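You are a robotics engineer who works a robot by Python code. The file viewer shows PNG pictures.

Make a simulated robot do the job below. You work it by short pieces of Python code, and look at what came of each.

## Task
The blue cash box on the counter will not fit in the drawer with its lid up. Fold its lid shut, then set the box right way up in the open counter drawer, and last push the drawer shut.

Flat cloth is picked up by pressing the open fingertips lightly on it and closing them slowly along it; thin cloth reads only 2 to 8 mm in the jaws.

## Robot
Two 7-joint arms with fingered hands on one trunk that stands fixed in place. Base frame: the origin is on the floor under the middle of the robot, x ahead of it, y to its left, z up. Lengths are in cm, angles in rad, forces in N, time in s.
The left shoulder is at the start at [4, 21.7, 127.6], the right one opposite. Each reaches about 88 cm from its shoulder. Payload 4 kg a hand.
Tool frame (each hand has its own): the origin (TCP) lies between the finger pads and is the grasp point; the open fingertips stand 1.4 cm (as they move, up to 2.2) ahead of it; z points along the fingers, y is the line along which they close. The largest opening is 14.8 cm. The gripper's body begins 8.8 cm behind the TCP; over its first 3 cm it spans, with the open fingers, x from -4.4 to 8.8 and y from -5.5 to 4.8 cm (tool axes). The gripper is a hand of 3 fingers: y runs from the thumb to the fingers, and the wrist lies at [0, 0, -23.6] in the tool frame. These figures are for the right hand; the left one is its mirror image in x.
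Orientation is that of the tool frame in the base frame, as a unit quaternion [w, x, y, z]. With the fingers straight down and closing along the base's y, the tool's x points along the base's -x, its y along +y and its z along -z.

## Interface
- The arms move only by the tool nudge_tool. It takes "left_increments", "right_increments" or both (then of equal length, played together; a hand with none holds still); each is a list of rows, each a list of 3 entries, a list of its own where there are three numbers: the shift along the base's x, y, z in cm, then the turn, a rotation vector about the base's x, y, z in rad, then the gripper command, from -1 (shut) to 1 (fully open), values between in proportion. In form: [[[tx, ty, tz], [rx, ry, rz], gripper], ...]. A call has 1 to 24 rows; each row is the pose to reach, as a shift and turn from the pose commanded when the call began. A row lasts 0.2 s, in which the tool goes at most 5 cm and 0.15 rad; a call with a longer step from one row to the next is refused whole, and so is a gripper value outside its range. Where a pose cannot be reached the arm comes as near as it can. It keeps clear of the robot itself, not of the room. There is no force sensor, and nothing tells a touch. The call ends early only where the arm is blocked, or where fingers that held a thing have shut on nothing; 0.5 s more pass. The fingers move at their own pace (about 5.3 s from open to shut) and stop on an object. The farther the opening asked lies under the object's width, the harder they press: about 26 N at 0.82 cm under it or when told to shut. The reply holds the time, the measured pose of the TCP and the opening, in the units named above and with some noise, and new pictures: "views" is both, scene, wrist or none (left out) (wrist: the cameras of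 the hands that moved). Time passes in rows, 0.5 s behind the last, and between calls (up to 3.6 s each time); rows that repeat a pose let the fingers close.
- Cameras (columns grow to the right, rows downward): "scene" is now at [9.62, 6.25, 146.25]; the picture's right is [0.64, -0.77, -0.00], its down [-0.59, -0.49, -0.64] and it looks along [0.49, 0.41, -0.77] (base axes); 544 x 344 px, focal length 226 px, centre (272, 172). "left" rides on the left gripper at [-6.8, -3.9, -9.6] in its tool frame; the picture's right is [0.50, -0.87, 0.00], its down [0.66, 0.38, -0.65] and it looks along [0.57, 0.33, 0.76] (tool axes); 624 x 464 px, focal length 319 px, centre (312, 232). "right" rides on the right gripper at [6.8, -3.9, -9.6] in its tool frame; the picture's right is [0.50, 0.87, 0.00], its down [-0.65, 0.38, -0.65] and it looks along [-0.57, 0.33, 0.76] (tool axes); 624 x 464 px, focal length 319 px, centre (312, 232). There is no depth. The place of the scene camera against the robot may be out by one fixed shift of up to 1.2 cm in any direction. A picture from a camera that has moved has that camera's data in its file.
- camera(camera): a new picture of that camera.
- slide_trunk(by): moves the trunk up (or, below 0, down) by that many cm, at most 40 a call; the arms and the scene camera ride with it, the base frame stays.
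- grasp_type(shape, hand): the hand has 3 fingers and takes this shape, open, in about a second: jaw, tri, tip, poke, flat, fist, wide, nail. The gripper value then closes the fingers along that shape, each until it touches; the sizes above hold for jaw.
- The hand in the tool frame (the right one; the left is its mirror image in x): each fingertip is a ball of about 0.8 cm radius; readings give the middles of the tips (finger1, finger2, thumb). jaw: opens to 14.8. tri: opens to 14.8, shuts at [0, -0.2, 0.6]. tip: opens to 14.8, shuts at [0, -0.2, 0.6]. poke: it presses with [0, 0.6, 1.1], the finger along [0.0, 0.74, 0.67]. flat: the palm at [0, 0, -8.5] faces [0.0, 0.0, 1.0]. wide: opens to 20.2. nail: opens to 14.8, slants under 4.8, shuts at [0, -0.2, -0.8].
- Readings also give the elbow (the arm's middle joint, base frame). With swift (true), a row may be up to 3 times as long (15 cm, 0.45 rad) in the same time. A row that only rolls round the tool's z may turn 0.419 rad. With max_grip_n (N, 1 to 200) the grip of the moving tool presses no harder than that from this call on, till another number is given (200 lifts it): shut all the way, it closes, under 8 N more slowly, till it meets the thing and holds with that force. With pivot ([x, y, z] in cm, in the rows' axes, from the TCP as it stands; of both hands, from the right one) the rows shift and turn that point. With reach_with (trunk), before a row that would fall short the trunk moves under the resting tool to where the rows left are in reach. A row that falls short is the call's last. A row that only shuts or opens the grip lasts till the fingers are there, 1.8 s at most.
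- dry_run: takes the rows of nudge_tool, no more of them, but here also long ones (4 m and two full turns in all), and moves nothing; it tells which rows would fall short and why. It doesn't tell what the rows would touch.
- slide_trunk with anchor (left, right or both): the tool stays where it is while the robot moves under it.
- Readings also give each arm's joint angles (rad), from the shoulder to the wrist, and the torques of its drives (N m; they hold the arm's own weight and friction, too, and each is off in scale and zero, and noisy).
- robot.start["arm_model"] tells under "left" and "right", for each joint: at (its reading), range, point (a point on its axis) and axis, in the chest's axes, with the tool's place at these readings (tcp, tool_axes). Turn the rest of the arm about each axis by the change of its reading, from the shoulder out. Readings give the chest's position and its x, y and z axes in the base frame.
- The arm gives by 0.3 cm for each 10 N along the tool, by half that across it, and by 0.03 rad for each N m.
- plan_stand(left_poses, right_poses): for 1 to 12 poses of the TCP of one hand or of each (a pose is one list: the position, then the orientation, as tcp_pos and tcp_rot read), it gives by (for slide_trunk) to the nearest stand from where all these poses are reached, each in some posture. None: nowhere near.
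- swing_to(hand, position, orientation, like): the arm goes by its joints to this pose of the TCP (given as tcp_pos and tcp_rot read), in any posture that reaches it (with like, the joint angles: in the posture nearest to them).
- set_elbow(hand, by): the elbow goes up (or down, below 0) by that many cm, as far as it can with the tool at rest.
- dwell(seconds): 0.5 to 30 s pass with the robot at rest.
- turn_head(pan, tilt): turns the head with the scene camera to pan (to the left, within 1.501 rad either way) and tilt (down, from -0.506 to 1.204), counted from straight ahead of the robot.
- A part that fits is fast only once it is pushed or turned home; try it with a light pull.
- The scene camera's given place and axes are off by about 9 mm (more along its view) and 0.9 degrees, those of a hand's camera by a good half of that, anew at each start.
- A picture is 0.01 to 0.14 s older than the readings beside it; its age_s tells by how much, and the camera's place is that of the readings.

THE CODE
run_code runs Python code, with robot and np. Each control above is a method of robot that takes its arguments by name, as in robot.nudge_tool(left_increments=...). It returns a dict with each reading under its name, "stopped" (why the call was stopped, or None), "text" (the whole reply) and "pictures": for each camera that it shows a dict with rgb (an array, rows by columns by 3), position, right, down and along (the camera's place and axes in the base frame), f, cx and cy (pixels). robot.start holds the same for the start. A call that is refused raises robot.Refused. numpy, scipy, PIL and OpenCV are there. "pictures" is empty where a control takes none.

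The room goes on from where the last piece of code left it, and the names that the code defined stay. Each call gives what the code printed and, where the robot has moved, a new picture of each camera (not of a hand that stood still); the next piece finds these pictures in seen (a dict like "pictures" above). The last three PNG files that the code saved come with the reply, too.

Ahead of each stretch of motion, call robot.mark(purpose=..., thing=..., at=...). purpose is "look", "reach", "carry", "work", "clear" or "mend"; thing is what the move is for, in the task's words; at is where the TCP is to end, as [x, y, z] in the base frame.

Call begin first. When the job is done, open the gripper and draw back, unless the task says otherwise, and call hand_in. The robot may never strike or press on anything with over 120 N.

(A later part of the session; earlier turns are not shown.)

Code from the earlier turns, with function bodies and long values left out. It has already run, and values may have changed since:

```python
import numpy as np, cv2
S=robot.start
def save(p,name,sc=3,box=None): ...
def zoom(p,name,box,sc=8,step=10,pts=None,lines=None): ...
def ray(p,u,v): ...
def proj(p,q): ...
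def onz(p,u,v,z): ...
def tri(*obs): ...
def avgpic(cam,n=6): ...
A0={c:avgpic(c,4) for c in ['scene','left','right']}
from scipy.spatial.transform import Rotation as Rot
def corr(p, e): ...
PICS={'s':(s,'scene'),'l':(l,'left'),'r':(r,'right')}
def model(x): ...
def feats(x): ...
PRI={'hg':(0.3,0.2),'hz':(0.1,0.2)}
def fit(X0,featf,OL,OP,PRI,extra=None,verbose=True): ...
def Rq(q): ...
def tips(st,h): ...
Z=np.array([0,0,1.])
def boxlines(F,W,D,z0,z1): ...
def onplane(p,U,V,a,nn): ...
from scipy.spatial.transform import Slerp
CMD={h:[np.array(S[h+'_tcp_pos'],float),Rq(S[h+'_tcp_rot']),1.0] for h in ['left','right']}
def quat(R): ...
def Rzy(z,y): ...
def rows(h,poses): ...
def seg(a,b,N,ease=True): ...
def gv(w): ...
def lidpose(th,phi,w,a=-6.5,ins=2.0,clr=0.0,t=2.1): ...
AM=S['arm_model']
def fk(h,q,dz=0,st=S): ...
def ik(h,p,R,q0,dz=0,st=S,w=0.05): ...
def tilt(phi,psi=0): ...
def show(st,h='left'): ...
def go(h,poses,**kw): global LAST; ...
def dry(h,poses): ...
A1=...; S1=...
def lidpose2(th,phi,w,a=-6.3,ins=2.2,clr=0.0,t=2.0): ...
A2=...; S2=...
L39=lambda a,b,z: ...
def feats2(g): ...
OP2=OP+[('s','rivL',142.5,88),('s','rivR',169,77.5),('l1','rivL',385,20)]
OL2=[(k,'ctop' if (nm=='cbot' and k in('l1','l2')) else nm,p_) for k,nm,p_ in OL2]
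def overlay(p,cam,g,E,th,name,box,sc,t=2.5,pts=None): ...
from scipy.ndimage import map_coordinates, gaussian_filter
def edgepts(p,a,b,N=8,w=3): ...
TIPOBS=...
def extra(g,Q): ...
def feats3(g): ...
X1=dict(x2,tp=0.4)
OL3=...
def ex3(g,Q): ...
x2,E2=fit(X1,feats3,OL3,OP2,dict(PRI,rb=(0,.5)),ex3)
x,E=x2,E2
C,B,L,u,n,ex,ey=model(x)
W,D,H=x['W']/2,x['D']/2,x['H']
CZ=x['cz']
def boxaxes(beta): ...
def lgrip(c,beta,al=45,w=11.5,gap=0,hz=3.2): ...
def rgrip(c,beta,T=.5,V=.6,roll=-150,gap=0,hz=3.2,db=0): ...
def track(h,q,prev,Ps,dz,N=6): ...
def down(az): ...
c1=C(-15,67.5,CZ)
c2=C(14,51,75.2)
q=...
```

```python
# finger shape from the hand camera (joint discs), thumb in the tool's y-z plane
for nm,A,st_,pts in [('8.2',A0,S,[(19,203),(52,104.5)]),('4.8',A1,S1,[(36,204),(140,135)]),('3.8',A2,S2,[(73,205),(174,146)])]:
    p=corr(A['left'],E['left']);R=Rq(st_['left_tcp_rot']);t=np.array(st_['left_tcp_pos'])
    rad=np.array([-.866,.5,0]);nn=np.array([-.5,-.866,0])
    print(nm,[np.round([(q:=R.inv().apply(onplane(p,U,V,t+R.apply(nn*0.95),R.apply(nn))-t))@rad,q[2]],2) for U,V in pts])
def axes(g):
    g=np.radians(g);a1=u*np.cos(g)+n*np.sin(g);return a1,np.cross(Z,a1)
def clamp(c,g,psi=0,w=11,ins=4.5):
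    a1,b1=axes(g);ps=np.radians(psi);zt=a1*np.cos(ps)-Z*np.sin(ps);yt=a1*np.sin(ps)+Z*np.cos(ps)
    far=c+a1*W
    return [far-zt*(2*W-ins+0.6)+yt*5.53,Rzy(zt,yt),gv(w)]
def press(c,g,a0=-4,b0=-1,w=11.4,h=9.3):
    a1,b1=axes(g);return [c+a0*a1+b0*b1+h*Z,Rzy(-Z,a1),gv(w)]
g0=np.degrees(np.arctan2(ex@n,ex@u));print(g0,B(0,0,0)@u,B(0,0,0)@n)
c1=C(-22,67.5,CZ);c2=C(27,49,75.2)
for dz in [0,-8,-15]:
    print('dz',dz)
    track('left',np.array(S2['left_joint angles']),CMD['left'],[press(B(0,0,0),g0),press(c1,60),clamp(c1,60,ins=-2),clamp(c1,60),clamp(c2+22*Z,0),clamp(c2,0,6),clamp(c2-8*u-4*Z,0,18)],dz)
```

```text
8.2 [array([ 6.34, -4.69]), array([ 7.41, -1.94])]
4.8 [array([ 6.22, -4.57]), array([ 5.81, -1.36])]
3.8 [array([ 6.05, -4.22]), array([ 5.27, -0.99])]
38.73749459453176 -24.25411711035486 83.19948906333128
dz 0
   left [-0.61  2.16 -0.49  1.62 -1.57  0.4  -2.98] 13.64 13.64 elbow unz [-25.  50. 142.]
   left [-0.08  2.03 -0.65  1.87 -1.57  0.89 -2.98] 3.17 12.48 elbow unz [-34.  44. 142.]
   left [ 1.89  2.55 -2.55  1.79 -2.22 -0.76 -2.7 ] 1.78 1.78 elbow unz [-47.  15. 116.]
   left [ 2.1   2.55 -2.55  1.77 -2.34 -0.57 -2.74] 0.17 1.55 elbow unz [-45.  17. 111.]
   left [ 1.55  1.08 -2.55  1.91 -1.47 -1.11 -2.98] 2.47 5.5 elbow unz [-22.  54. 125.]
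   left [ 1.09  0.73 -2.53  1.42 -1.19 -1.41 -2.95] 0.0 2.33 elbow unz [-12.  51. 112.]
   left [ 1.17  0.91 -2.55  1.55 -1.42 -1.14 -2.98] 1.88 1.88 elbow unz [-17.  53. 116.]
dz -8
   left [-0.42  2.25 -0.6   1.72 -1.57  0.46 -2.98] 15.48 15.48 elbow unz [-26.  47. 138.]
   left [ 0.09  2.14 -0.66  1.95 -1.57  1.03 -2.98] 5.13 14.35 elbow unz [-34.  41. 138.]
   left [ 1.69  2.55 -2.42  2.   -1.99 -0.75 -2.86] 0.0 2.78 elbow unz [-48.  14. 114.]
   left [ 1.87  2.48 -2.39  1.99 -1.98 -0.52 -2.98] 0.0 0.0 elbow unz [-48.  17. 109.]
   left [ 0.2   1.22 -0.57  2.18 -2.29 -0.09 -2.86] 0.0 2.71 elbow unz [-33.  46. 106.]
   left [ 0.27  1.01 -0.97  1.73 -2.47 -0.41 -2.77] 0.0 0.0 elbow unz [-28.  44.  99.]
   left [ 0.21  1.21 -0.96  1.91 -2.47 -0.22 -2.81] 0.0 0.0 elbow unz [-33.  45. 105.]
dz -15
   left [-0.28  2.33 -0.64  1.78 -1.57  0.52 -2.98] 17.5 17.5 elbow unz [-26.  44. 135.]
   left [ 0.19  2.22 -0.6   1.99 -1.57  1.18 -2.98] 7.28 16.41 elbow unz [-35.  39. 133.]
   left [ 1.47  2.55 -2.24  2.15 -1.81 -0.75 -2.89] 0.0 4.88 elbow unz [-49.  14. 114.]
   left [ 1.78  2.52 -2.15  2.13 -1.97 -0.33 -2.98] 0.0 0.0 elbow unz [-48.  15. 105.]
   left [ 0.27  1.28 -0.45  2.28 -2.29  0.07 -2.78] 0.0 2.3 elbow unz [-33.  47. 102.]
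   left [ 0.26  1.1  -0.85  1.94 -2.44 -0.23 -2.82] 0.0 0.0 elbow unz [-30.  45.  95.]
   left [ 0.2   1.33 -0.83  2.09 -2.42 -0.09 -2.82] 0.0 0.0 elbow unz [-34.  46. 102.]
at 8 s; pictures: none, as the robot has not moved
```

```python
import time
def rodr(a,t):
    K=np.array([[0,-a[2],a[1]],[a[2],0,-a[0]],[-a[1],a[0],0]]);return np.eye(3)+np.sin(t)*K+(1-np.cos(t))*K@K
AMN={h:dict(p=np.array(AM[h]['point']),a=np.array(AM[h]['axis'])/np.linalg.norm(AM[h]['axis'],axis=1)[:,None],at=np.array(AM[h]['at']),lo=np.array(AM[h]['range'])[:,0],hi=np.array(AM[h]['range'])[:,1],tcp=np.array(AM[h]['tcp']),T=np.array(AM[h]['tool_axes']).T) for h in AM}
CA0=np.array(S['chest axes']).T;CP0=np.array(S['chest position'])
def fkj(h,q,dz=0):
    m=AMN[h];R=CA0.copy();t=CP0+[0,0,dz];P=np.zeros((7,3));A=np.zeros((7,3))
    for i in range(7):
        p=m['p'][i];P[i]=R@p+t;A[i]=R@m['a'][i];Ri=rodr(m['a'][i],q[i]-m['at'][i]);t=t+R@(p-Ri@p);R=R@Ri
    e=R@m['tcp']+t
    return e,R@m['T'],P,np.vstack([np.cross(A,e-P).T,30*A.T])
def ik2(h,p,R,q,dz=0,it=40,cen=0.0):
    m=AMN[h];q=np.array(q,float);Rm=R.as_matrix();mid=(m['lo']+m['hi'])/2;hr=(m['hi']-m['lo'])/2
    for k in range(it):
        e,RR,P,J=fkj(h,q,dz);r=np.r_[p-e,30*Rot.from_matrix(Rm@RR.T).as_rotvec()]
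        if np.linalg.norm(r)<.02 and (cen==0 or k>6):break
        Ji=J.T@np.linalg.inv(J@J.T+1.0*np.eye(6));dq=Ji@r
        if cen and k<6:dq+=(np.eye(7)-Ji@J)@(-cen*((q-mid)/hr)**7)
        q=np.clip(q+dq*min(1,.4/np.abs(dq).max()),m['lo']+.02,m['hi']-.02)
    return q,np.linalg.norm(r)
def margin(h,q):m=AMN[h];return np.minimum(q-m['lo'],m['hi']-q).min()
def track2(h,q,prev,Ps,dz,N=8,cen=.3,pr=True):
    mm=9;ee=0
    for P in Ps:
        em=0;m_=9
        for pp in seg(prev,P,N): q,e=ik2(h,pp[0],pp[1],q,dz,cen=cen);em=max(em,e);m_=min(m_,margin(h,q))
        prev=P;el=fkj(h,q,dz)[2][3];mm=min(mm,m_);ee=max(ee,em)
        if pr:print('  ',q.round(2),'err',round(em,2),'marg',round(m_,2),'elbow unz',np.round([el@u,el@n,el[2]]))
    return q,mm,ee
def clampU(c,g,psi=0,w=11,ins=4.5):
    a1,b1=axes(g);ps=np.radians(psi);zt=a1*np.cos(ps)-Z*np.sin(ps);yt=a1*np.sin(ps)+Z*np.cos(ps)
    far=c+a1*W
    return [far-zt*(2*W-ins+0.6)+yt*2.37,Rzy(zt,-yt),gv(w)]
rng=np.random.default_rng(0)
for nm,cl,g in [('thumb down',clamp,60),('thumb up',clampU,80)]:
  for dz in [0,-10]:
    P0_=cl(c1,g,ins=-2);seq=[cl(c1,g),cl(c2+22*Z,0),cl(c2,0,8),cl(c2-8*u-4*Z,0,20)];out=[]
    for k in range(25):
        q,e=ik2('left',P0_[0],P0_[1],rng.uniform(AMN['left']['lo'],AMN['left']['hi']),dz,it=80,cen=.3)
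        if e<.1:
            for _ in range(3):q,e=ik2('left',P0_[0],P0_[1],q,dz,cen=.3)
            if any(np.abs(q-o).max()<.7 for o in out):continue
            out.append(q);_,mm,ee=track2('left',q,P0_,seq,dz,pr=False)
            if ee<.2:
                print(nm,dz,'start',q.round(2),round(mm,2));track2('left',q,P0_,seq,dz)
```

```text
thumb down 0 start [-0.33  0.02  1.53  1.79 -1.73  1.42  1.4 ] 0.43
   [-0.32  0.1   1.34  1.77 -1.69  1.18  1.5 ] err 0.0 marg 0.43 elbow unz [-25.  15.  93.]
   [-0.04  0.29  0.32  2.01 -1.89  1.21  1.79] err 0.0 marg 0.43 elbow unz [-20.  27.  93.]
   [-0.06  0.32  0.09  1.48 -1.61  1.04  1.26] err 0.0 marg 0.54 elbow unz [-20.  27.  93.]
   [-0.19  0.55  0.    1.69 -1.68  0.87  1.61] err 0.0 marg 0.74 elbow unz [-28.  30.  97.]
thumb down 0 start [-0.48  0.04  1.36  1.79  2.29 -1.18 -1.09] 0.43
   [-0.23  0.08  1.43  1.77  2.07 -1.32 -0.93] err 0.0 marg 0.44 elbow unz [-22.  17.  92.]
   [ 0.    0.18  0.42  2.01  1.92 -1.4  -0.62] err 0.0 marg 0.43 elbow unz [-16.  26.  92.]
   [-0.02  0.13  0.35  1.48  1.95 -1.35 -1.19] err 0.0 marg 0.53 elbow unz [-15.  24.  91.]
   [-0.14  0.28  0.31  1.69  1.81 -1.3  -0.94] err 0.0 marg 0.54 elbow unz [-22.  24.  93.]
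thumb down -10 start [-0.64  0.12  1.38  2.05 -1.47  0.98  1.8 ] 0.19
   [-0.43  0.2   1.35  2.03 -1.75  1.06  1.93] err 0.0 marg 0.46 elbow unz [-30.  15.  85.]
   [ 0.09  0.38  0.34  2.21 -2.04  1.27  2.18] err 0.0 marg 0.19 elbow unz [-19.  33.  84.]
   [-0.08  0.38  0.13  1.84 -1.82  1.02  1.7 ] err 0.0 marg 0.32 elbow unz [-22.  28.  84.]
   [-0.2   0.63  0.11  2.   -1.9   0.95  2.01] err 0.0 marg 0.51 elbow unz [-30.  32.  88.]
thumb down -10 start [-0.16  0.13  1.77  2.05 -2.04  1.74  1.67] 0.19
   [-0.28  0.17  1.46  2.03 -1.91  1.29  1.87] err 0.0 marg 0.46 elbow unz [-26.  18.  83.]
   [ 0.11  0.33  0.38  2.21 -2.08  1.35  2.14] err 0.0 marg 0.19 elbow unz [-17.  32.  84.]
   [-0.08  0.37  0.15  1.84 -1.84  1.05  1.7 ] err 0.0 marg 0.32 elbow unz [-22.  28.  84.]
   [-0.2   0.62  0.12  2.   -1.91  0.97  2.  ] err 0.0 marg 0.51 elbow unz [-30.  31.  88.]
thumb down -10 start [-0.31  0.1   1.65  2.05  2.14 -1.49 -0.53] 0.19
   [-0.25  0.17  1.49  2.03  1.95 -1.34 -0.54] err 0.0 marg 0.46 elbow unz [-25.  19.  83.]
   [ 0.12  0.33  0.38  2.21  1.83 -1.36 -0.23] err 0.0 marg 0.19 elbow unz [-17.  32.  84.]
   [-0.05  0.22  0.3   1.84  1.84 -1.28 -0.82] err 0.0 marg 0.32 elbow unz [-18.  25.  82.]
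   [-0.16  0.43  0.28  2.    1.76 -1.27 -0.57] err 0.0 marg 0.51 elbow unz [-26.  28.  85.]
thumb down -10 start [ 0.22  1.8  -2.06  2.05  0.78  2.35 -1.09] 0.19
   [ 0.12  1.83 -1.75  2.03  1.07  2.06 -0.89] err 0.0 marg 0.46 elbow unz [-39.  43. 124.]
   [ 0.38  1.31 -0.76  2.21  1.36  0.16 -0.29] err 0.0 marg 0.19 elbow unz [-33.  47. 108.]
   [ 0.44  1.1  -1.16  1.84  0.84  0.36 -0.11] err 0.0 marg 0.32 elbow unz [-28.  47. 101.]
   [ 0.37  1.28 -1.1   2.    0.97  0.15 -0.08] err 0.0 marg 0.51 elbow unz [-32.  47. 106.]
thumb up 0 start [-0.58 -0.17  0.99  2.03  2.12 -0.39  1.61] 0.24
   [-0.51 -0.02  0.91  1.95  1.86 -0.26  1.8 ] err 0.0 marg 0.24 elbow unz [-25.   8.  95.]
   [-0.12  0.53  0.06  1.92  2.05 -0.8   2.13] err 0.0 marg 0.39 elbow unz [-26.  31.  96.]
   [-0.03  0.23  0.19  1.35  2.1  -1.18  1.74] err 0.0 marg 0.63 elbow unz [-18.  26.  92.]
   [-0.17  0.36  0.22  1.59  1.9  -1.16  2.03] err 0.0 marg 0.63 elbow unz [-24.  26.  94.]
thumb up 0 start [-0.71 -0.08  0.82  2.03 -0.59  0.22 -2.21] 0.33
   [-0.59  0.05  0.81  1.95 -0.96  0.11 -1.79] err 0.0 marg 0.33 elbow unz [-29.   8.  96.]
   [-0.11  0.69 -0.11  1.92 -1.23  0.57 -1.51] err 0.0 marg 0.43 elbow unz [-29.  34.  99.]
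   [-0.04  0.44 -0.12  1.35 -1.25  0.89 -2.08] err 0.0 marg 0.63 elbow unz [-22.  30.  94.]
   [-0.18  0.64 -0.14  1.59 -1.4   0.73 -1.71] err 0.0 marg 0.85 elbow unz [-29.  32.  98.]
thumb up 0 start [-0.5   1.31 -1.08  2.03  1.01  2.43  1.59] 0.2
   [-0.47  1.35 -0.95  1.95  1.31  2.14  1.83] err 0.0 marg 0.49 elbow unz [-40.  41. 118.]
   [ 0.71  1.19 -1.5   1.92  1.    0.64  2.8 ] err 0.0 marg 0.2 elbow unz [-28.  49. 115.]
   [ 0.81  0.84 -2.03  1.35  0.96  1.06  2.73] err 0.0 marg 0.26 elbow unz [-17.  49. 108.]
   [ 0.85  1.04 -2.03  1.59  1.05  0.78  2.73] err 0.0 marg 0.27 elbow unz [-23.  50. 113.]
thumb up 0 start [ 0.28 -0.23  2.03  2.03  1.93 -1.71  2.22] 0.15
   [ 0.2  -0.2   1.74  1.95  1.73 -1.36  2.12] err 0.0 marg 0.16 elbow unz [-5. 20. 92.]
   [-0.06  0.25  0.32  1.92  1.96 -1.23  2.33] err 0.0 marg 0.15 elbow unz [-19.  26.  92.]
   [-0.02  0.18  0.27  1.35  2.05 -1.27  1.78] err 0.0 marg 0.58 elbow unz [-16.  25.  92.]
   [-0.17  0.33  0.25  1.59  1.89 -1.21  2.04] err 0.0 marg 0.59 elbow unz [-23.  25.  93.]
thumb up 0 start [-0.28 -0.3   1.35  2.03 -1.69  0.85 -1.64] 0.12
   [-0.46 -0.05  0.97  1.95 -1.52  0.34 -1.44] err 0.0 marg 0.12 elbow unz [-23.   8.  94.]
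   [-0.11  0.48  0.11  1.92 -1.57  0.87 -1.43] err 0.0 marg 0.37 elbow unz [-25.  30.  95.]
   [-0.04  0.37 -0.01  1.35 -1.42  0.99 -2.05] err 0.0 marg 0.63 elbow unz [-21.  29.  93.]
   [-0.19  0.58 -0.06  1.59 -1.52  0.83 -1.7 ] err 0.0 marg 0.78 elbow unz [-29.  30.  97.]
thumb up 0 start [-0.98  0.31  0.41  2.03 -1.61 -0.64 -0.56] 0.21
   [-0.72  0.21  0.63  1.95 -1.78 -0.22 -0.69] err 0.0 marg 0.21 elbow unz [-34.  10.  99.]
   [ 0.34  1.14 -1.    1.92 -2.15 -0.45  0.16] err 0.0 marg 0.32 elbow unz [-30.  46. 112.]
   [ 0.58  0.87 -1.6   1.35 -1.98 -0.84  0.22] err 0.0 marg 0.63 elbow unz [-21.  47. 106.]
   [ 0.63  1.08 -1.69  1.59 -1.93 -0.62  0.05] err 0.0 marg 0.88 elbow unz [-26.  48. 111.]
thumb up 0 start [-0.93  0.21  0.5   2.03  1.11  0.48  2.38] 0.17
   [-0.77  0.28  0.56  1.95  1.35  0.34  2.22] err 0.0 marg 0.23 elbow unz [-36.  11. 101.]
   [ 0.64  1.19 -1.41  1.92  0.98  0.61  2.83] err 0.0 marg 0.17 elbow unz [-29.  49. 115.]
   [ 0.81  0.84 -2.03  1.35  0.96  1.06  2.73] err 0.0 marg 0.24 elbow unz [-17.  49. 108.]
   [ 0.85  1.04 -2.03  1.59  1.05  0.78  2.73] err 0.0 marg 0.27 elbow unz [-23.  50. 113.]
thumb up 0 start [-0.75  1.26 -0.77  2.03 -0.44 -2.25  0.15] 0.43
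   [-0.51  1.35 -0.9   1.95 -0.37 -2.12  0.15] err 0.0 marg 0.43 elbow unz [-40.  41. 118.]
   [ 0.53  1.18 -1.26  1.92 -1.94 -0.55  0.04] err 0.0 marg 0.43 elbow unz [-29.  48. 114.]
   [ 0.59  0.87 -1.63  1.35 -1.95 -0.86  0.21] err 0.0 marg 0.63 elbow unz [-21.  47. 106.]
   [ 0.63  1.07 -1.69  1.59 -1.93 -0.62  0.05] err 0.0 marg 0.88 elbow unz [-26.  48. 111.]
thumb up -10 start [ 0.11 -0.22  1.82  2.34 -2.25  1.52 -1.45] 0.14
   [-0.12 -0.12  1.39  2.26 -2.26  1.02 -1.1 ] err 0.0 marg 0.17 elbow unz [-14.  14.  81.]
   [ 0.02  0.4   0.29  2.16 -1.95  1.15 -1.04] err 0.0 marg 0.14 elbow unz [-21.  31.  84.]
   [-0.1   0.43  0.06  1.74 -1.66  0.93 -1.57] err 0.0 marg 0.38 elbow unz [-24.  29.  84.]
   [-0.25  0.7   0.02  1.92 -1.73  0.8  -1.24] err 0.0 marg 0.59 elbow unz [-32.  32.  90.]
thumb up -10 start [-0.37 -0.23  1.34  2.34  1.54 -0.82  2.51] 0.14
   [-0.15 -0.12  1.36  2.26  1.41 -0.98  2.59] err 0.0 marg 0.17 elbow unz [-15.  14.  81.]
   [-0.03  0.59  0.15  2.16  1.8  -0.86  2.64] err 0.0 marg 0.14 elbow unz [-26.  34.  88.]
   [-0.1   0.54 -0.07  1.74  2.05 -0.76  1.97] err 0.0 marg 0.38 elbow unz [-26.  31.  86.]
   [-0.23  0.87 -0.16  1.92  1.91 -0.54  2.19] err 0.0 marg 0.59 elbow unz [-34.  36.  94.]
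thumb up -10 start [-0.98  0.15  0.74  2.34  2.09  0.27  1.58] 0.14
   [-0.91  0.38  0.68  2.26  2.18  0.46  1.47] err 0.0 marg 0.17 elbow unz [-41.  11.  95.]
   [ 0.03  1.06 -0.31  2.16  2.12 -0.17  2.12] err 0.0 marg 0.14 elbow unz [-32.  43.  99.]
   [-0.1   0.59 -0.12  1.74  2.09 -0.69  1.92] err 0.0 marg 0.38 elbow unz [-27.  32.  87.]
   [-0.22  0.9  -0.19  1.92  1.93 -0.51  2.17] err 0.0 marg 0.59 elbow unz [-34.  37.  94.]
thumb up -10 start [-0.97  0.14  0.74  2.34 -0.89 -0.25 -1.46] 0.14
   [-0.83  0.28  0.75  2.26 -0.46 -0.34 -1.83] err 0.0 marg 0.17 elbow unz [-38.  10.  93.]
   [ 0.09  1.14 -0.43  2.16 -0.43  0.09 -1.73] err 0.0 marg 0.14 elbow unz [-33.  44. 101.]
   [-0.01  0.81 -0.44  1.74 -0.8   0.4  -1.88] err 0.0 marg 0.38 elbow unz [-29.  38.  91.]
   [-0.09  1.1  -0.51  1.92 -0.88  0.23 -1.56] err 0.0 marg 0.59 elbow unz [-34.  41.  99.]
at 8 s; pictures: none, as the robot has not moved
```

```python
def pressU(c,g,a0=-4,b0=-1,w=11.4,h=9.3):
    a1,b1=axes(g);return [c+a0*a1+b0*b1+h*Z,Rzy(-Z,-a1),gv(w)]
c0=B(0,0,0);c1=C(-24,68,CZ)
seq=[pressU(c0,g0),pressU(c1,78),clampU(c1,78,ins=-2),clampU(c1,78),clampU(c2+22*Z,0),clampU(c2,0,10),clampU(c2-8*u-8*Z,0,28)]
track2('left',np.array(S2['left_joint angles']),CMD['left'],seq,0)
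pp=[];pr=CMD['left']
for P in seq: pp+=seg(pr,P,3,False);pr=P
dry('left',pp)
T=tips(S2,'left')[2]-c0;print('thumb',T@ex,T@ey,T[2])
```

```text
[-1.13  2.06  0.08  0.58 -0.84  1.43 -1.4 ] err 3.99 marg 0.02 elbow unz [-23.  53. 132.]
   [-0.19  2.06 -0.65  1.71 -1.23  0.88  0.1 ] err 0.0 marg 0.1 elbow unz [-32.  45. 143.]
   [ 2.05  2.55 -2.55  2.03 -1.56 -0.82 -0.42] err 27.25 marg 0.02 elbow unz [-46.  16. 112.]
   [ 2.22  2.55 -2.55  1.93 -1.51 -0.62 -0.54] err 16.86 marg 0.02 elbow unz [-43.  18. 108.]
   [ 1.39  1.07 -2.42  1.92 -1.38 -1.09 -0.03] err 39.98 marg 0.02 elbow unz [-21.  53. 122.]
   [ 0.67  0.9  -1.72  1.42 -1.86 -0.82  0.14] err 0.0 marg 0.49 elbow unz [-21.  48. 108.]
   [ 0.67  1.06 -1.66  1.64 -1.85 -0.36 -0.14] err 0.0 marg 0.85 elbow unz [-25.  49. 111.]
every row is in reach
left fingertips at the last pose, as now bent (base frame): [[46.4, 27.4, 77.4], [41.8, 22.8, 77.4], [46.0, 23.1, 82.5]]
thumb -6.204354602699433 -5.005438764993532 14.772451556483787
at 8 s; pictures: scene
```

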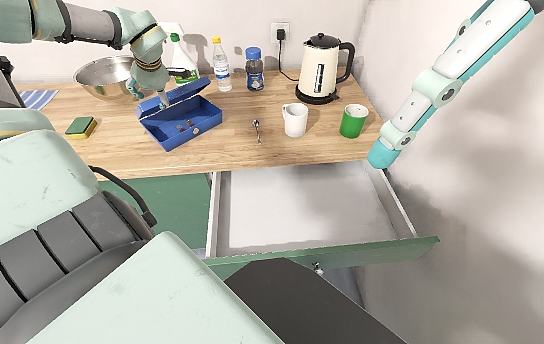

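```python
HB=D+x['hg'];HZ=H+x['hz']
def thumbpose(b,z,phi,w,a=-6.3):
    phi=np.radians(phi);zt=ey*np.sin(phi)-Z*np.cos(phi);yt=ey*np.cos(phi)+Z*np.sin(phi)
    return [B(a,b,z)-0.6*zt+(w/2+.8)*yt,Rzy(zt,yt),gv(w)]
path=[]
for i,an in enumerate([32,27,21.5,16,11,7.5,5.5]):
    f=(i+1)/7;r_=16.6-0.4*min(1,2*f);an=np.radians(an)
    path.append(thumbpose(HB-r_*np.cos(an),HZ+r_*np.sin(an),32+10*f,6+2.4*f))
for r_,z_ in [(17.0,1.4),(17.7,1.25),(18.3,0.95),(19.0,0.8),(20.0,0.9)]:
    path.append(thumbpose(HB-r_,HZ+z_,42,8.4))
if dry('left',path):
    robot.mark(purpose='work',thing='lid of the blue cash box',at=[float(v) for v in path[-1][0]])
    st=go('left',path)
    A3={c:avgpic(c,3) for c in ['scene','left']};S3=st
    overlay(A3['left'],'left',x,E,0,'l.png',(0,0,624,464),2,t=2.7,pts=tips(st,'left'))
    overlay(A3['scene'],'scene',x,E,0,'s.png',(110,60,245,165),9,t=2.7,pts=tips(st,'left'))
```

```text
every row is in reach
left fingertips at the last pose, as now bent (base frame): [[37.8, 70.3, 101.5], [31.4, 71.0, 101.5], [34.1, 66.4, 97.6]]
stopped None t 11.7
  tcp_pos [34.38, 68.76, 100.58]
  tcp_rot [0.021, 0.049, 0.933, 0.357]
  gripper_width 8.37
  fingertips [[-4.21, 2.5, 0.59], [4.29, 2.51, 0.53], [-0.04, -4.95, 0.57]]
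  joint angles [-0.394, 1.864, -0.222, 1.892, -2.667, 1.424, -1.36]
  joint torques [6.93, 15.63, 5.5, -1.19, -0.49, -0.08, -0.04]
  elbow [10.68, 56.72, 135.52]
  chest [0.41, 0.32, 127.53] err [-0.14 -0.09  0.05] [-0.002 -0.004  0.002]
at 12 s; pictures: scene, left, l.png, s.png
```

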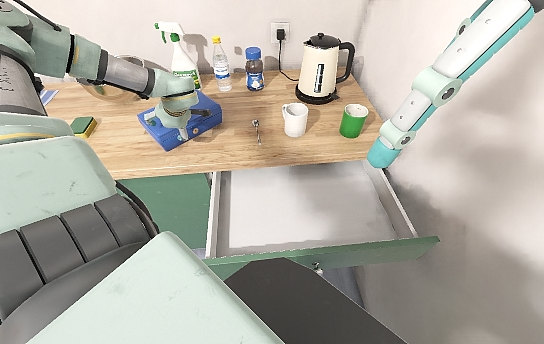

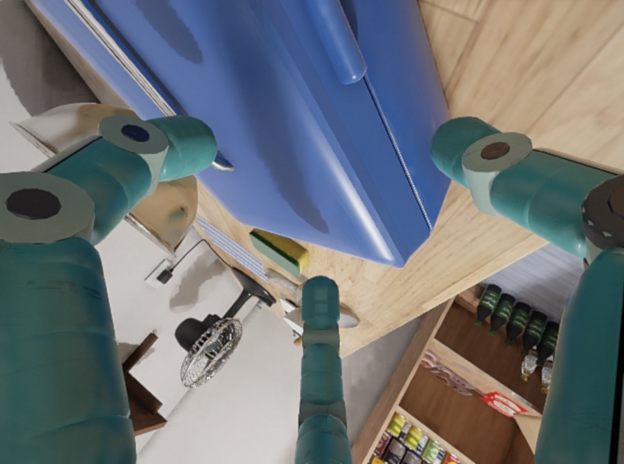

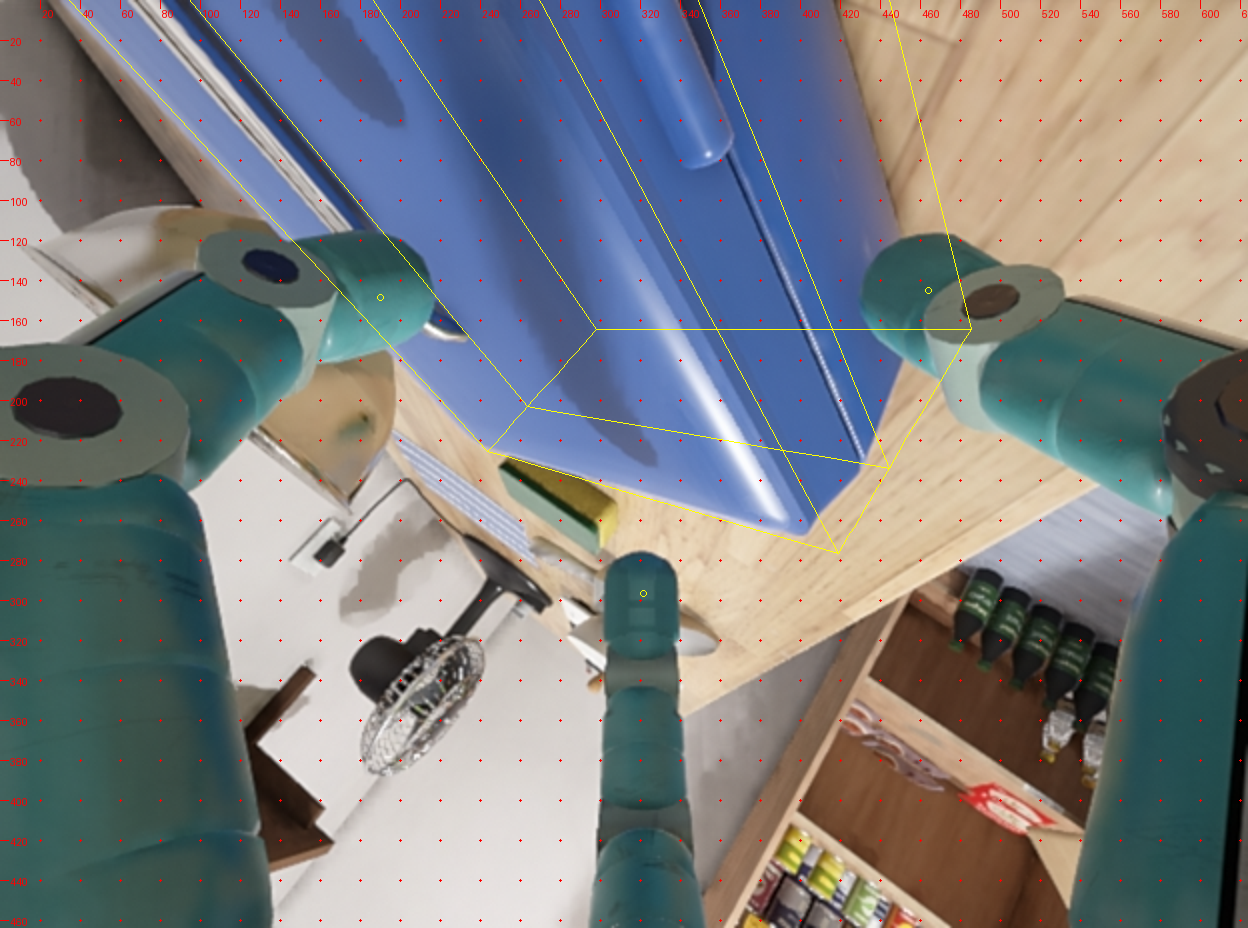

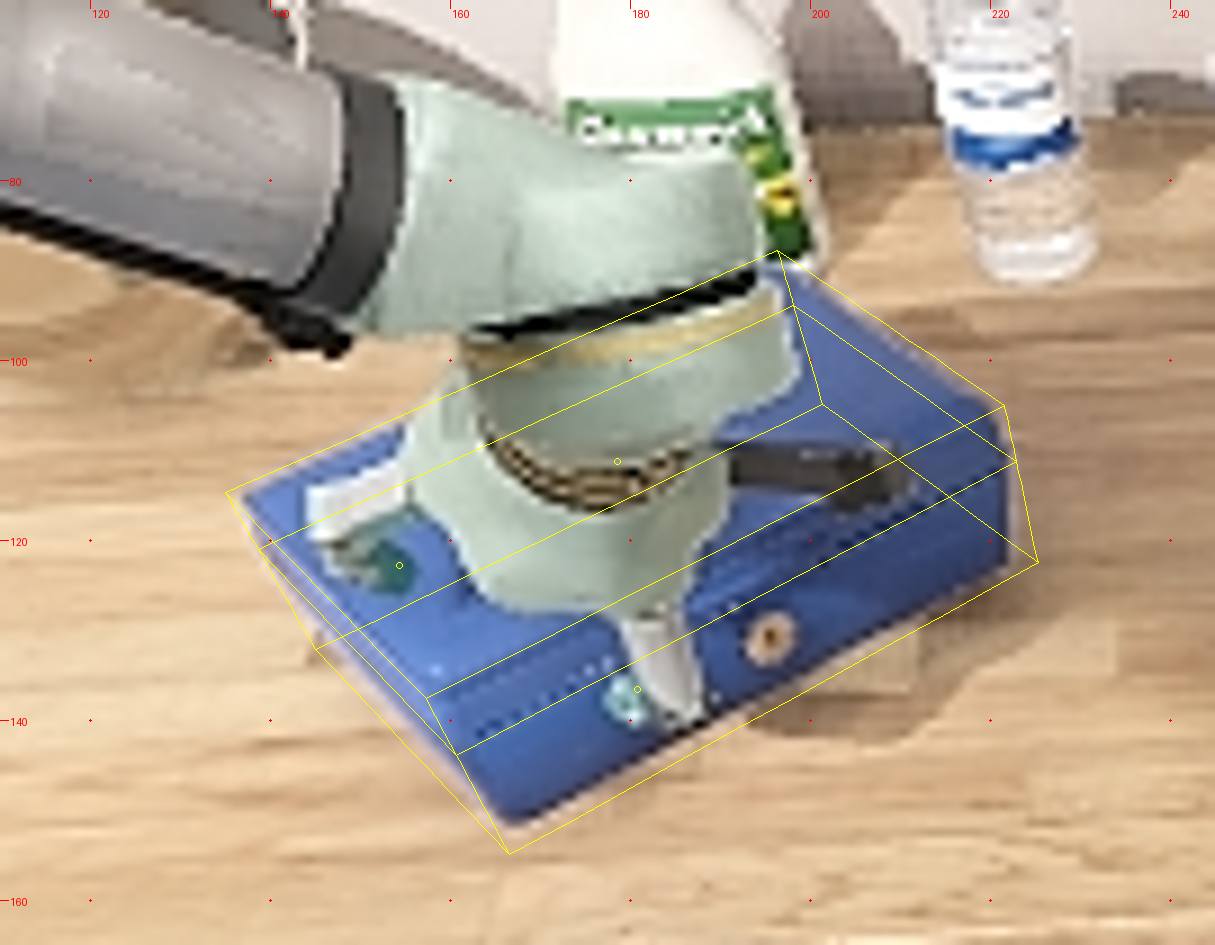

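```python
PICS['l3']=(A3['left'],'left');PICS['s3']=(A3['scene'],'scene')
def ep(k,a,b,N=3,w=3): return [tuple(float(v) for v in o[0]) for o in edgepts(PICS[k][0],a,b,N,w)]
def feats4(g):
    LN,PT=feats3(g);C,B,L,u,n,ex,ey=model(g);W,D=g['W']/2,g['D']/2;T=g['H']+g['t']
    LN['tl']=(B(-W+g['ch'],0,T),ey);LN['tr']=(B(W-g['ch'],0,T),ey);LN['tb']=(B(0,D-g['ch'],T),ex)
    return LN,PT
new=[('l3','bft',[(368,80),(400,156),(430,226)]),('l3','bfb',ep('l3',(418,4),(448,110))),('l3','tl',ep('l3',(252,227),(385,263.5))),('l3','tb',ep('l3',(32,8),(122,108))),('l3','ctop',ep('l3',(345,355),(540,246),3,4)),
('s3','tb',ep('s3',(139,114),(152,108.3),2,2)),('s3','tr',ep('s3',(200,91.5),(218,104),2,2))]
print(new)
TIPOBS+=[('l3',tips(S3,'left')[0],188,145,4),('l3',tips(S3,'left')[1],320,294,3),('l3',tips(S3,'left')[2],460,145,4),('s3',tips(S3,'left')[1],153.5,122.7,1)]
x3,E3=fit(dict(x,t=2.7,ch=.8),feats4,OL3+new,OP2,dict(PRI,rb=(0,.5),ch=(.8,.4)),ex3)
```

```text
[('l3', 'bft', [(368, 80), (400, 156), (430, 226)]), ('l3', 'bfb', [(419.539529673319, 3.564284054721042), (434.6357502779014, 56.53705180814111), (450.0206326962312, 109.42812282182136)]), ('l3', 'tl', [(252.238185789382, 226.13209013732043), (318.5793952631273, 244.96069671244015), (384.8412094737453, 264.0786065751197)]), ('l3', 'tb', [(30.58774112213038, 9.271032990082658), (79.2298824387415, 55.99310580513265), (121.47969409762698, 108.46827531213572)]), ('l3', 'ctop', [(345.92705119435976, 356.65848608165277), (443.5246355306082, 302.33306356393206), (541.0246355306082, 247.83306356393203)]), ('s3', 'tb', [(139.0, 114.0), (151.95984421620665, 108.20841663345377)]), ('s3', 'tr', [(200.05703958094952, 91.41786300343267), (218.0, 104.0)])]
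{'cy': (0.784, 0.0), 'cn': (63.012, 0.07), 'cz': (91.05, 0.1), 'ct': (3.772, 0.12), 'cb': (124.324, 0.28), 'uL': (-17.222, 0.14), 'uR': (49.538, 0.26), 'nF': (32.092, 0.1), 'tF': (1.664, 0.05), 'zF': (86.546, 0.2), 'zFb': (72.923, 0.32), 'sL': (-14.274, 0.19), 'sR': (46.496, 0.36), 'st': (1.25, 0.05), 'zS': (83.482, 0.48), 'zD': (75.838, 0.56), 'nI': (35.069, 0.21), 'bx': (41.836, 0.06), 'by': (75.694, 0.09), 'ba': (-0.108, 0.0), 'W': (24.697, 0.05), 'D': (16.797, 0.03), 'H': (5.449, 0.08), 'th': (1.823, 0.0), 'hg': (0.275, 0.02), 'hz': (-0.072, 0.03), 'knob0': (34.088, 0.28), 'knob1': (11.001, 0.22), 'knob2': (79.499, 1.16), 'spb0': (59.872, 0.92), 'spb1': (56.197, 1.24), 'spb2': (91.625, 1.2), 'spe0': (52.095, 0.25), 'spe1': (47.031, 0.31), 'spe2': (91.339, 0.31), 'kk0': (91.927, 1.88), 'kk1': (50.977, 1.27), 'kk2': (114.628, 0.78), 'plug0': (99.921, 2.35), 'plug1': (75.737, 2.16), 'plug2': (107.395, 1.09), 'coin0': (39.658, 0.11), 'coin1': (74.56, 0.22), 'coin2': (91.496, 0.21), 'lock0': (40.821, 0.1), 'lock1': (67.111, 0.32), 'lock2': (94.452, 0.46), 'cap0': (80.043, 1.5), 'cap1': (73.959, 1.78), 'cap2': (107.532, 0.92), 'spout0': (87.669, 1.73), 'spout1': (56.229, 1.37), 'spout2': (111.868, 0.83), 'th2': (0.624, 0.0), 'rv': (5.258, 0.07), 'rb': (0.083, 0.19), 'rz': (2.654, 0.2), 'tp': (0.839, 0.05), 't': (3.037, 0.07), 'ch': (1.673, 0.14)}
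{'scene': array([ 0.467,  0.069,  0.5  ,  0.001, -0.004,  0.017]), 'left': array([-0.286,  0.183,  0.973,  0.002, -0.007, -0.001]), 'right': array([ 0.434, -0.072,  0.202,  0.013, -0.005, -0.01 ])}
rms 1.1976911217267947
[(('s', 'rfl', 399, 237), np.float64(2.1)), (('l', 'fti', 480.5, 2), np.float64(-2.5)), (('l', 'fto', 496, 2), np.float64(2.5)), (('l', 'cbot', 240.5, 140), np.float64(-2.3)), (('l', 'cbot', 226.5, 250), np.float64(-2.3)), (('l', 'bft', 188, 174), np.float64(-2.6)), (('l', 'bbt', 110, 208), np.float64(2.0)), (('r', 'rsi', 198, 130), np.float64(2.0)), (('r', 'rfl', 217, 129), np.float64(-2.8)), (('l1', 'lb', 523.5, 42), np.float64(-3.2)), (('l1', 'blt', 622, 20), np.float64(-2.0)), (('l2', 'bft', 579, 3), np.float64(5.4)), (('l2', 'blt', 560, 135), np.float64(4.0)), (('l2', 'blt', 487, 146), np.float64(2.9)), (('l2', 'lf2', np.float64(382.0533691659447), np.float64(93.76144507633182)), np.float64(4.2)), (('l2', 'lf2', np.float64(417.8710991669073), np.float64(185.85729608566717)), np.float64(-2.7)), (('l3', 'bft', 430, 226), np.float64(-2.6)), (('l3', 'tb', 79.2298824387415, 55.99310580513265), np.float64(4.9)), (('l3', 'tb', 121.47969409762698, 108.46827531213572), np.float64(-6.0)), (('s3', 'tr', 200.05703958094952, 91.41786300343267), np.float64(3.2)), (('s3', 'tr', 218.0, 104.0), np.float64(2.8))] [-0.1 -0.9  0.2  2.2  0.7  0.1  0.6  0.1 -0.4  1.5 -0.7  0.5  2.   0.3
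 -1.2 -0.2  1.1 -0.2  0.4  2.1 -0.8 -1.7  1.   2.1 -0.9 -0.5 -2.4  1.7
  0.5 -0.1 -1.1 -1.8 -2.7 -0.5  0.7  0.6  0.1  0.1 -0.4 -0.3  2.5  0.4
 -0.6 -0.  -0.1  0.  -0.2 -0.8  0.6  0.7 -0.1 -0.1 -0.6 -0.2  0.3  1.
  0.2 -0. ]
at 12 s; pictures: none, as the robot has not moved
```

```python
x={k:(0.5*(x2[k]+x3[k]) if k in x2 else x3[k]) for k in x3};E={c:0.5*(E2[c]+E3[c]) for c in E2};x['t']=2.85
C,B,L,u,n,ex,ey=model(x);W,D,H=x['W']/2,x['D']/2,x['H'];CZ=x['cz'];c0=B(0,0,0);g0=np.degrees(np.arctan2(ex@n,ex@u))
def tipsof(P):
    r=(P[2]+1)/2*14.8/2+.8
    return P[0]+P[1].apply([[-.866*r,r/2,.6],[.866*r,r/2,.6],[0,-r,.6]])
def press60(c,g,ztip,a0=-3,b0=-2.8,w=12.4):
    a1,b1=axes(g);th=a1*.866-b1*.5;p=c+a0*a1+b0*b1;p[2]=ztip+1.4
    return [p,Rzy(-Z,-th),gv(w)]
def bez(a,b,ctrl,N,rt=(0,1)):
    sl=Slerp([0,1],Rot.concatenate([a[1],b[1]]));o=[];P=[a[0]]+list(ctrl)+[b[0]]
    for i in range(1,N+1):
        t=i/N;t=0.5*t+0.5*(3*t*t-2*t**3);Q=[np.array(q,float) for q in P]
        while len(Q)>1:Q=[Q[j]*(1-t)+Q[j+1]*t for j in range(len(Q)-1)]
        s_=np.clip((t-rt[0])/(rt[1]-rt[0]),0,1)
        o.append([Q[0],sl(s_),a[2]+(b[2]-a[2])*t])
    return o
def steps(h,path):
    pr=CMD[h];m=[0,0]
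    for P in path:m=[max(m[0],np.linalg.norm(P[0]-pr[0])),max(m[1],(P[1]*pr[1].inv()).magnitude())];pr=P
    return np.round(m,3)
Ph=press60(c0,g0,100.4)
path=bez(CMD['left'],Ph,[CMD['left'][0]+6*Z,Ph[0]+5*Z],12)
print(steps('left',path))
for P in path:
    T=tipsof(P)-c0;print(np.c_[T@ex,T@ey,T[:,2]+CZ-.8].round(1).tolist())
if dry('left',path):
    robot.mark(purpose='reach',thing='blue cash box',at=[float(v) for v in Ph[0]-1.8*Z])
    st=go('left',path,max_grip_n=200)
    A4={c:avgpic(c,3) for c in ['scene','left']};S4=st
    overlay(A4['left'],'left',x,E,0,'l.png',(0,0,624,464),2,t=2.85,pts=tips(st,'left'))
    overlay(A4['scene'],'scene',x,E,0,'s.png',(110,60,245,165),9,t=2.85,pts=tips(st,'left'))
```

```text
[1.108 0.13 ]
[[-2.1, -5.1, 101.9], [-10.9, -5.6, 101.7], [-6.1, -11.2, 96.9]]
[[-2.1, -4.6, 102.9], [-11.1, -5.7, 102.6], [-5.7, -11.3, 98.0]]
[[-2.1, -3.7, 104.0], [-11.2, -5.7, 103.4], [-5.0, -11.2, 99.2]]
[[-2.0, -2.7, 104.8], [-11.2, -5.6, 104.0], [-4.1, -10.9, 100.3]]
[[-1.9, -1.4, 105.4], [-11.0, -5.4, 104.4], [-3.0, -10.5, 101.2]]
[[-1.8, -0.1, 105.5], [-10.7, -5.3, 104.5], [-1.8, -9.8, 101.8]]
[[-1.8, 1.2, 105.2], [-10.4, -5.2, 104.2], [-0.6, -9.0, 102.1]]
[[-1.8, 2.3, 104.6], [-10.0, -5.2, 103.7], [0.5, -8.3, 102.1]]
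[[-2.0, 3.2, 103.6], [-9.7, -5.3, 102.9], [1.5, -7.6, 101.9]]
[[-2.3, 3.7, 102.5], [-9.4, -5.6, 102.0], [2.2, -7.0, 101.4]]
[[-2.7, 4.1, 101.4], [-9.2, -6.0, 101.1], [2.7, -6.6, 100.9]]
[[-3.0, 4.2, 100.4], [-9.1, -6.3, 100.4], [3.1, -6.3, 100.4]]
every row is in reach
left fingertips at the last pose, as now bent (base frame): [[38.8, 78.3, 101.4], [33.7, 71.4, 101.3], [42.3, 70.4, 101.3]]
stopped None t 15.3
  tcp_pos [38.28, 73.28, 101.92]
  tcp_rot [-0.001, -0.451, 0.893, 0.003]
  gripper_width 12.23
  fingertips [[-6.02, 3.45, 0.62], [5.97, 3.47, 0.64], [-0.01, -6.96, 0.59]]
  joint angles [-1.021, 1.916, 0.438, 0.815, -1.45, 1.515, -1.677]
  joint torques [10.14, 9.98, 3.43, -2.46, -0.18, -0.18, 0.03]
  elbow [16.76, 55.73, 132.33]
  chest [0.45, 0.32, 127.49] err [-0.17 -0.11  0.12] [ 0.004  0.004 -0.004]
at 15 s; pictures: scene, left, l.png, s.png
```

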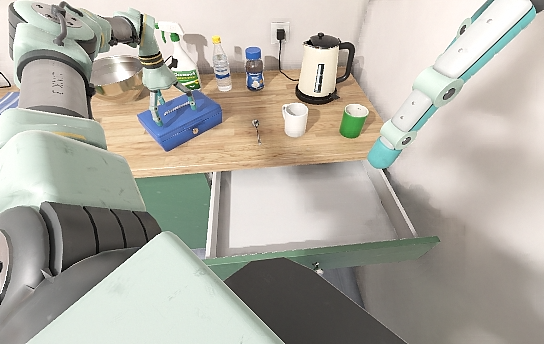

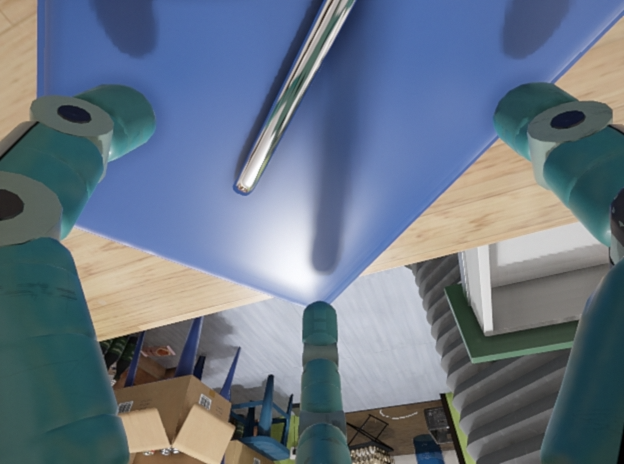

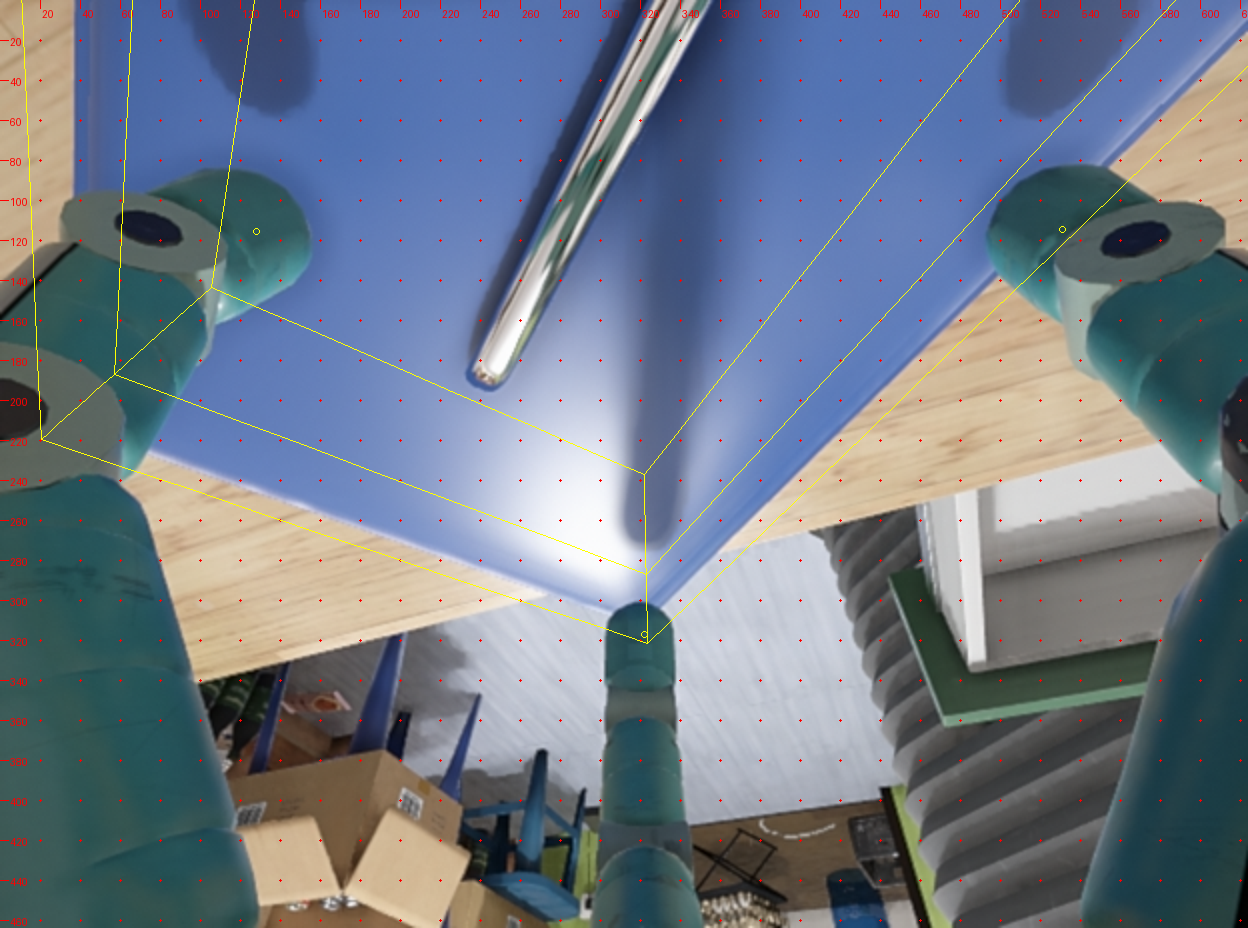

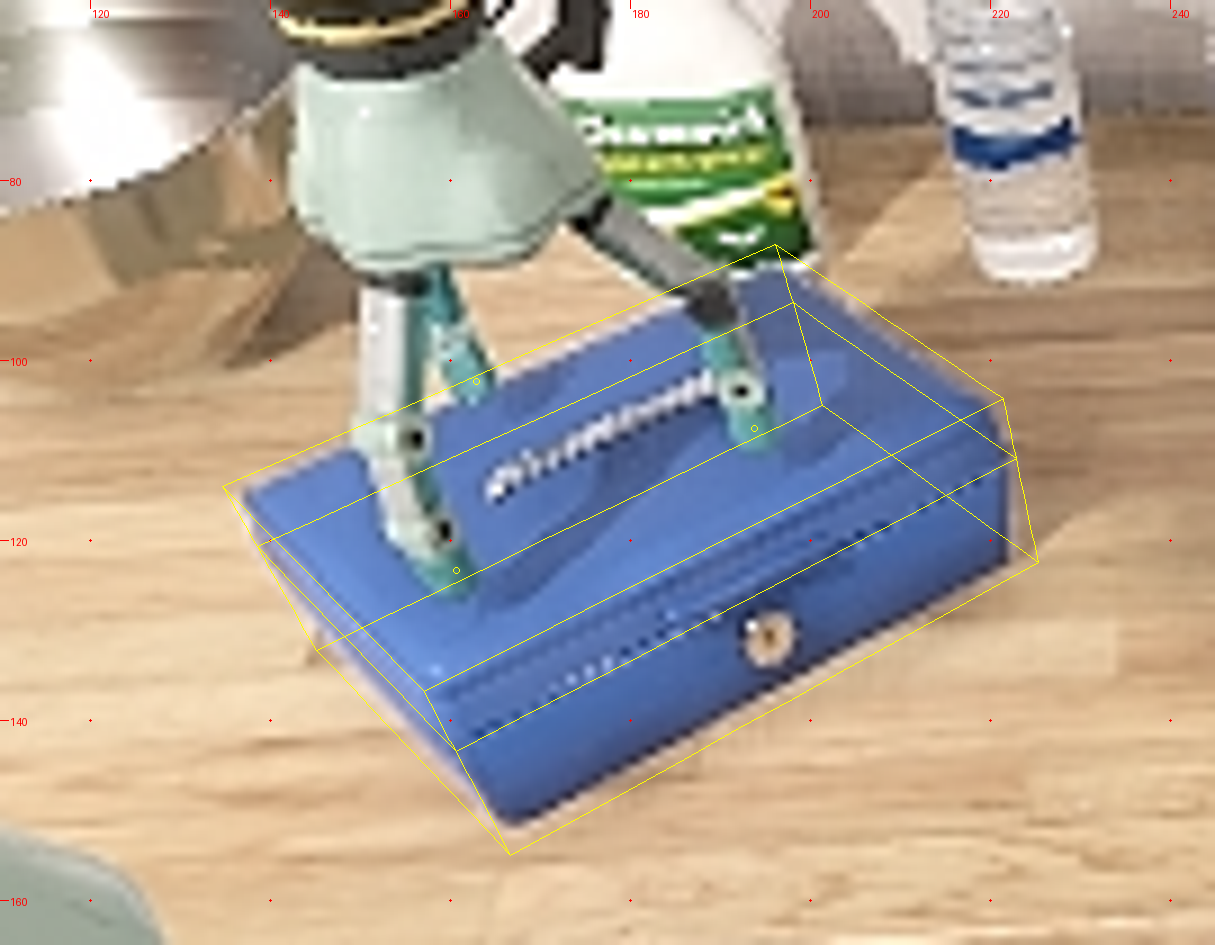

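```python
P=press60(c0,g0,98.2,b0=-2.6)
robot.mark(purpose='work',thing='blue cash box',at=[float(v) for v in P[0]])
st=go('left',seg(CMD['left'],P,4))
print(tips(st,'left').round(2))
def wrench(st,st0,h='left'):
    q=np.array(st[h+'_joint angles']);e,R,P,J=fkj(h,q);J=np.vstack([J[:3]/100,J[3:]/30])
    dt=np.array(st[h+'_joint torques'])-np.array(st0[h+'_joint torques'])
    return -np.linalg.lstsq(J[:3].T,dt,rcond=None)[0].round(1),dt.round(2),J[2].round(2)
print(wrench(st,S4))
```

```text
stopped None t 16.6
  tcp_pos [38.33, 73.54, 100.6]
  tcp_rot [-0.002, -0.45, 0.893, 0.002]
  gripper_width 12.17
  fingertips [[-6.12, 3.57, 0.59], [6.11, 3.6, 0.57], [-0.01, -6.96, 0.59]]
  joint angles [-1.115, 1.932, 0.469, 0.764, -1.384, 1.484, -1.702]
  joint torques [4.09, 5.99, 1.32, 0.05, 0.25, 0.05, -0.06]
  elbow [17.85, 55.5, 131.25]
  chest [0.44, 0.01, 127.51] err [-0.14 -0.05  1.  ] [ 0.002  0.005 -0.005]
[[ 39.1   80.58 100.02]
 [ 31.8   70.77 100.06]
 [ 43.93  69.41  99.97]]
(array([-0.2,  0.2, 17.2]), array([-6.05, -3.99, -2.11,  2.51,  0.43,  0.23, -0.09]), array([ 0.34,  0.23,  0.15, -0.16, -0.  , -0.  ,  0.  ]))
at 17 s; pictures: scene, left
```

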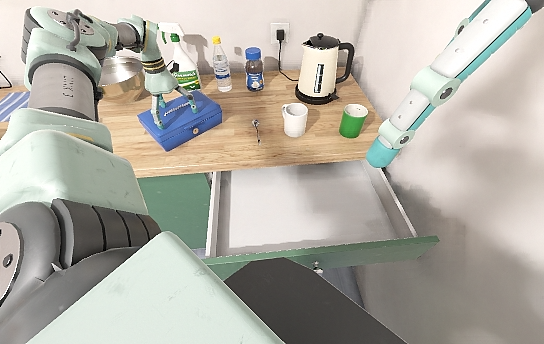

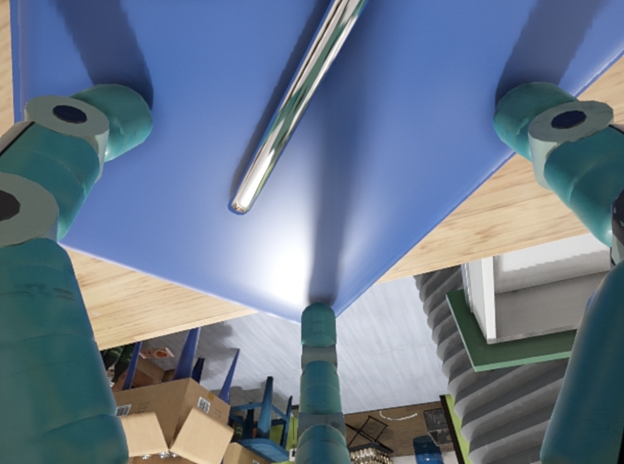

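```python
S5=st;A5={'left':avgpic('left',2)}
c1=C(-24.2,68.2,CZ);g1=78
P=press60(c1,g1,98.25,b0=-2.6)
path=seg(CMD['left'],P,16)
print(steps('left',path))
if dry('left',path):
    robot.mark(purpose='work',thing='blue cash box',at=[float(v) for v in P[0]])
    st=go('left',path)
    A6={c:avgpic(c,3) for c in ['scene','left','right']};S6=st
    def xat(c,g):
        a1,_=axes(g);return dict(x,bx=c[0],by=c[1],ba=np.arctan2(a1[1],a1[0]),cz=c[2])
    overlay(A6['left'],'left',xat(c1,g1),E,0,'l.png',(0,0,624,464),2,t=2.85,pts=tips(st,'left'))
    overlay(A6['scene'],'scene',xat(c1,g1),E,0,'s.png',(90,70,245,205),8,t=2.85,pts=tips(st,'left'))
```

```text
[1.148 0.053]
every row is in reach
left fingertips at the last pose, as now bent (base frame): [[25.9, 67.4, 99.2], [26.6, 55.2, 99.2], [36.8, 61.9, 99.2]]
stopped None t 21.1
  tcp_pos [29.82, 61.45, 99.8]
  tcp_rot [0.0, 0.725, -0.688, -0.002]
  gripper_width 12.3
  fingertips [[-6.02, 3.46, 0.58], [6.03, 3.5, 0.57], [-0.01, -6.96, 0.59]]
  joint angles [-0.492, 1.293, 0.665, 1.714, -2.569, 2.187, -0.749]
  joint torques [4.95, 16.82, 6.43, 1.45, -0.06, -0.21, 0.06]
  elbow [2.23, 57.24, 119.19]
  chest [0.4, 0.31, 127.44] err [-0.21 -0.07  0.15] [0.003 0.003 0.   ]
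at 21 s; pictures: scene, left, l.png, s.png
```

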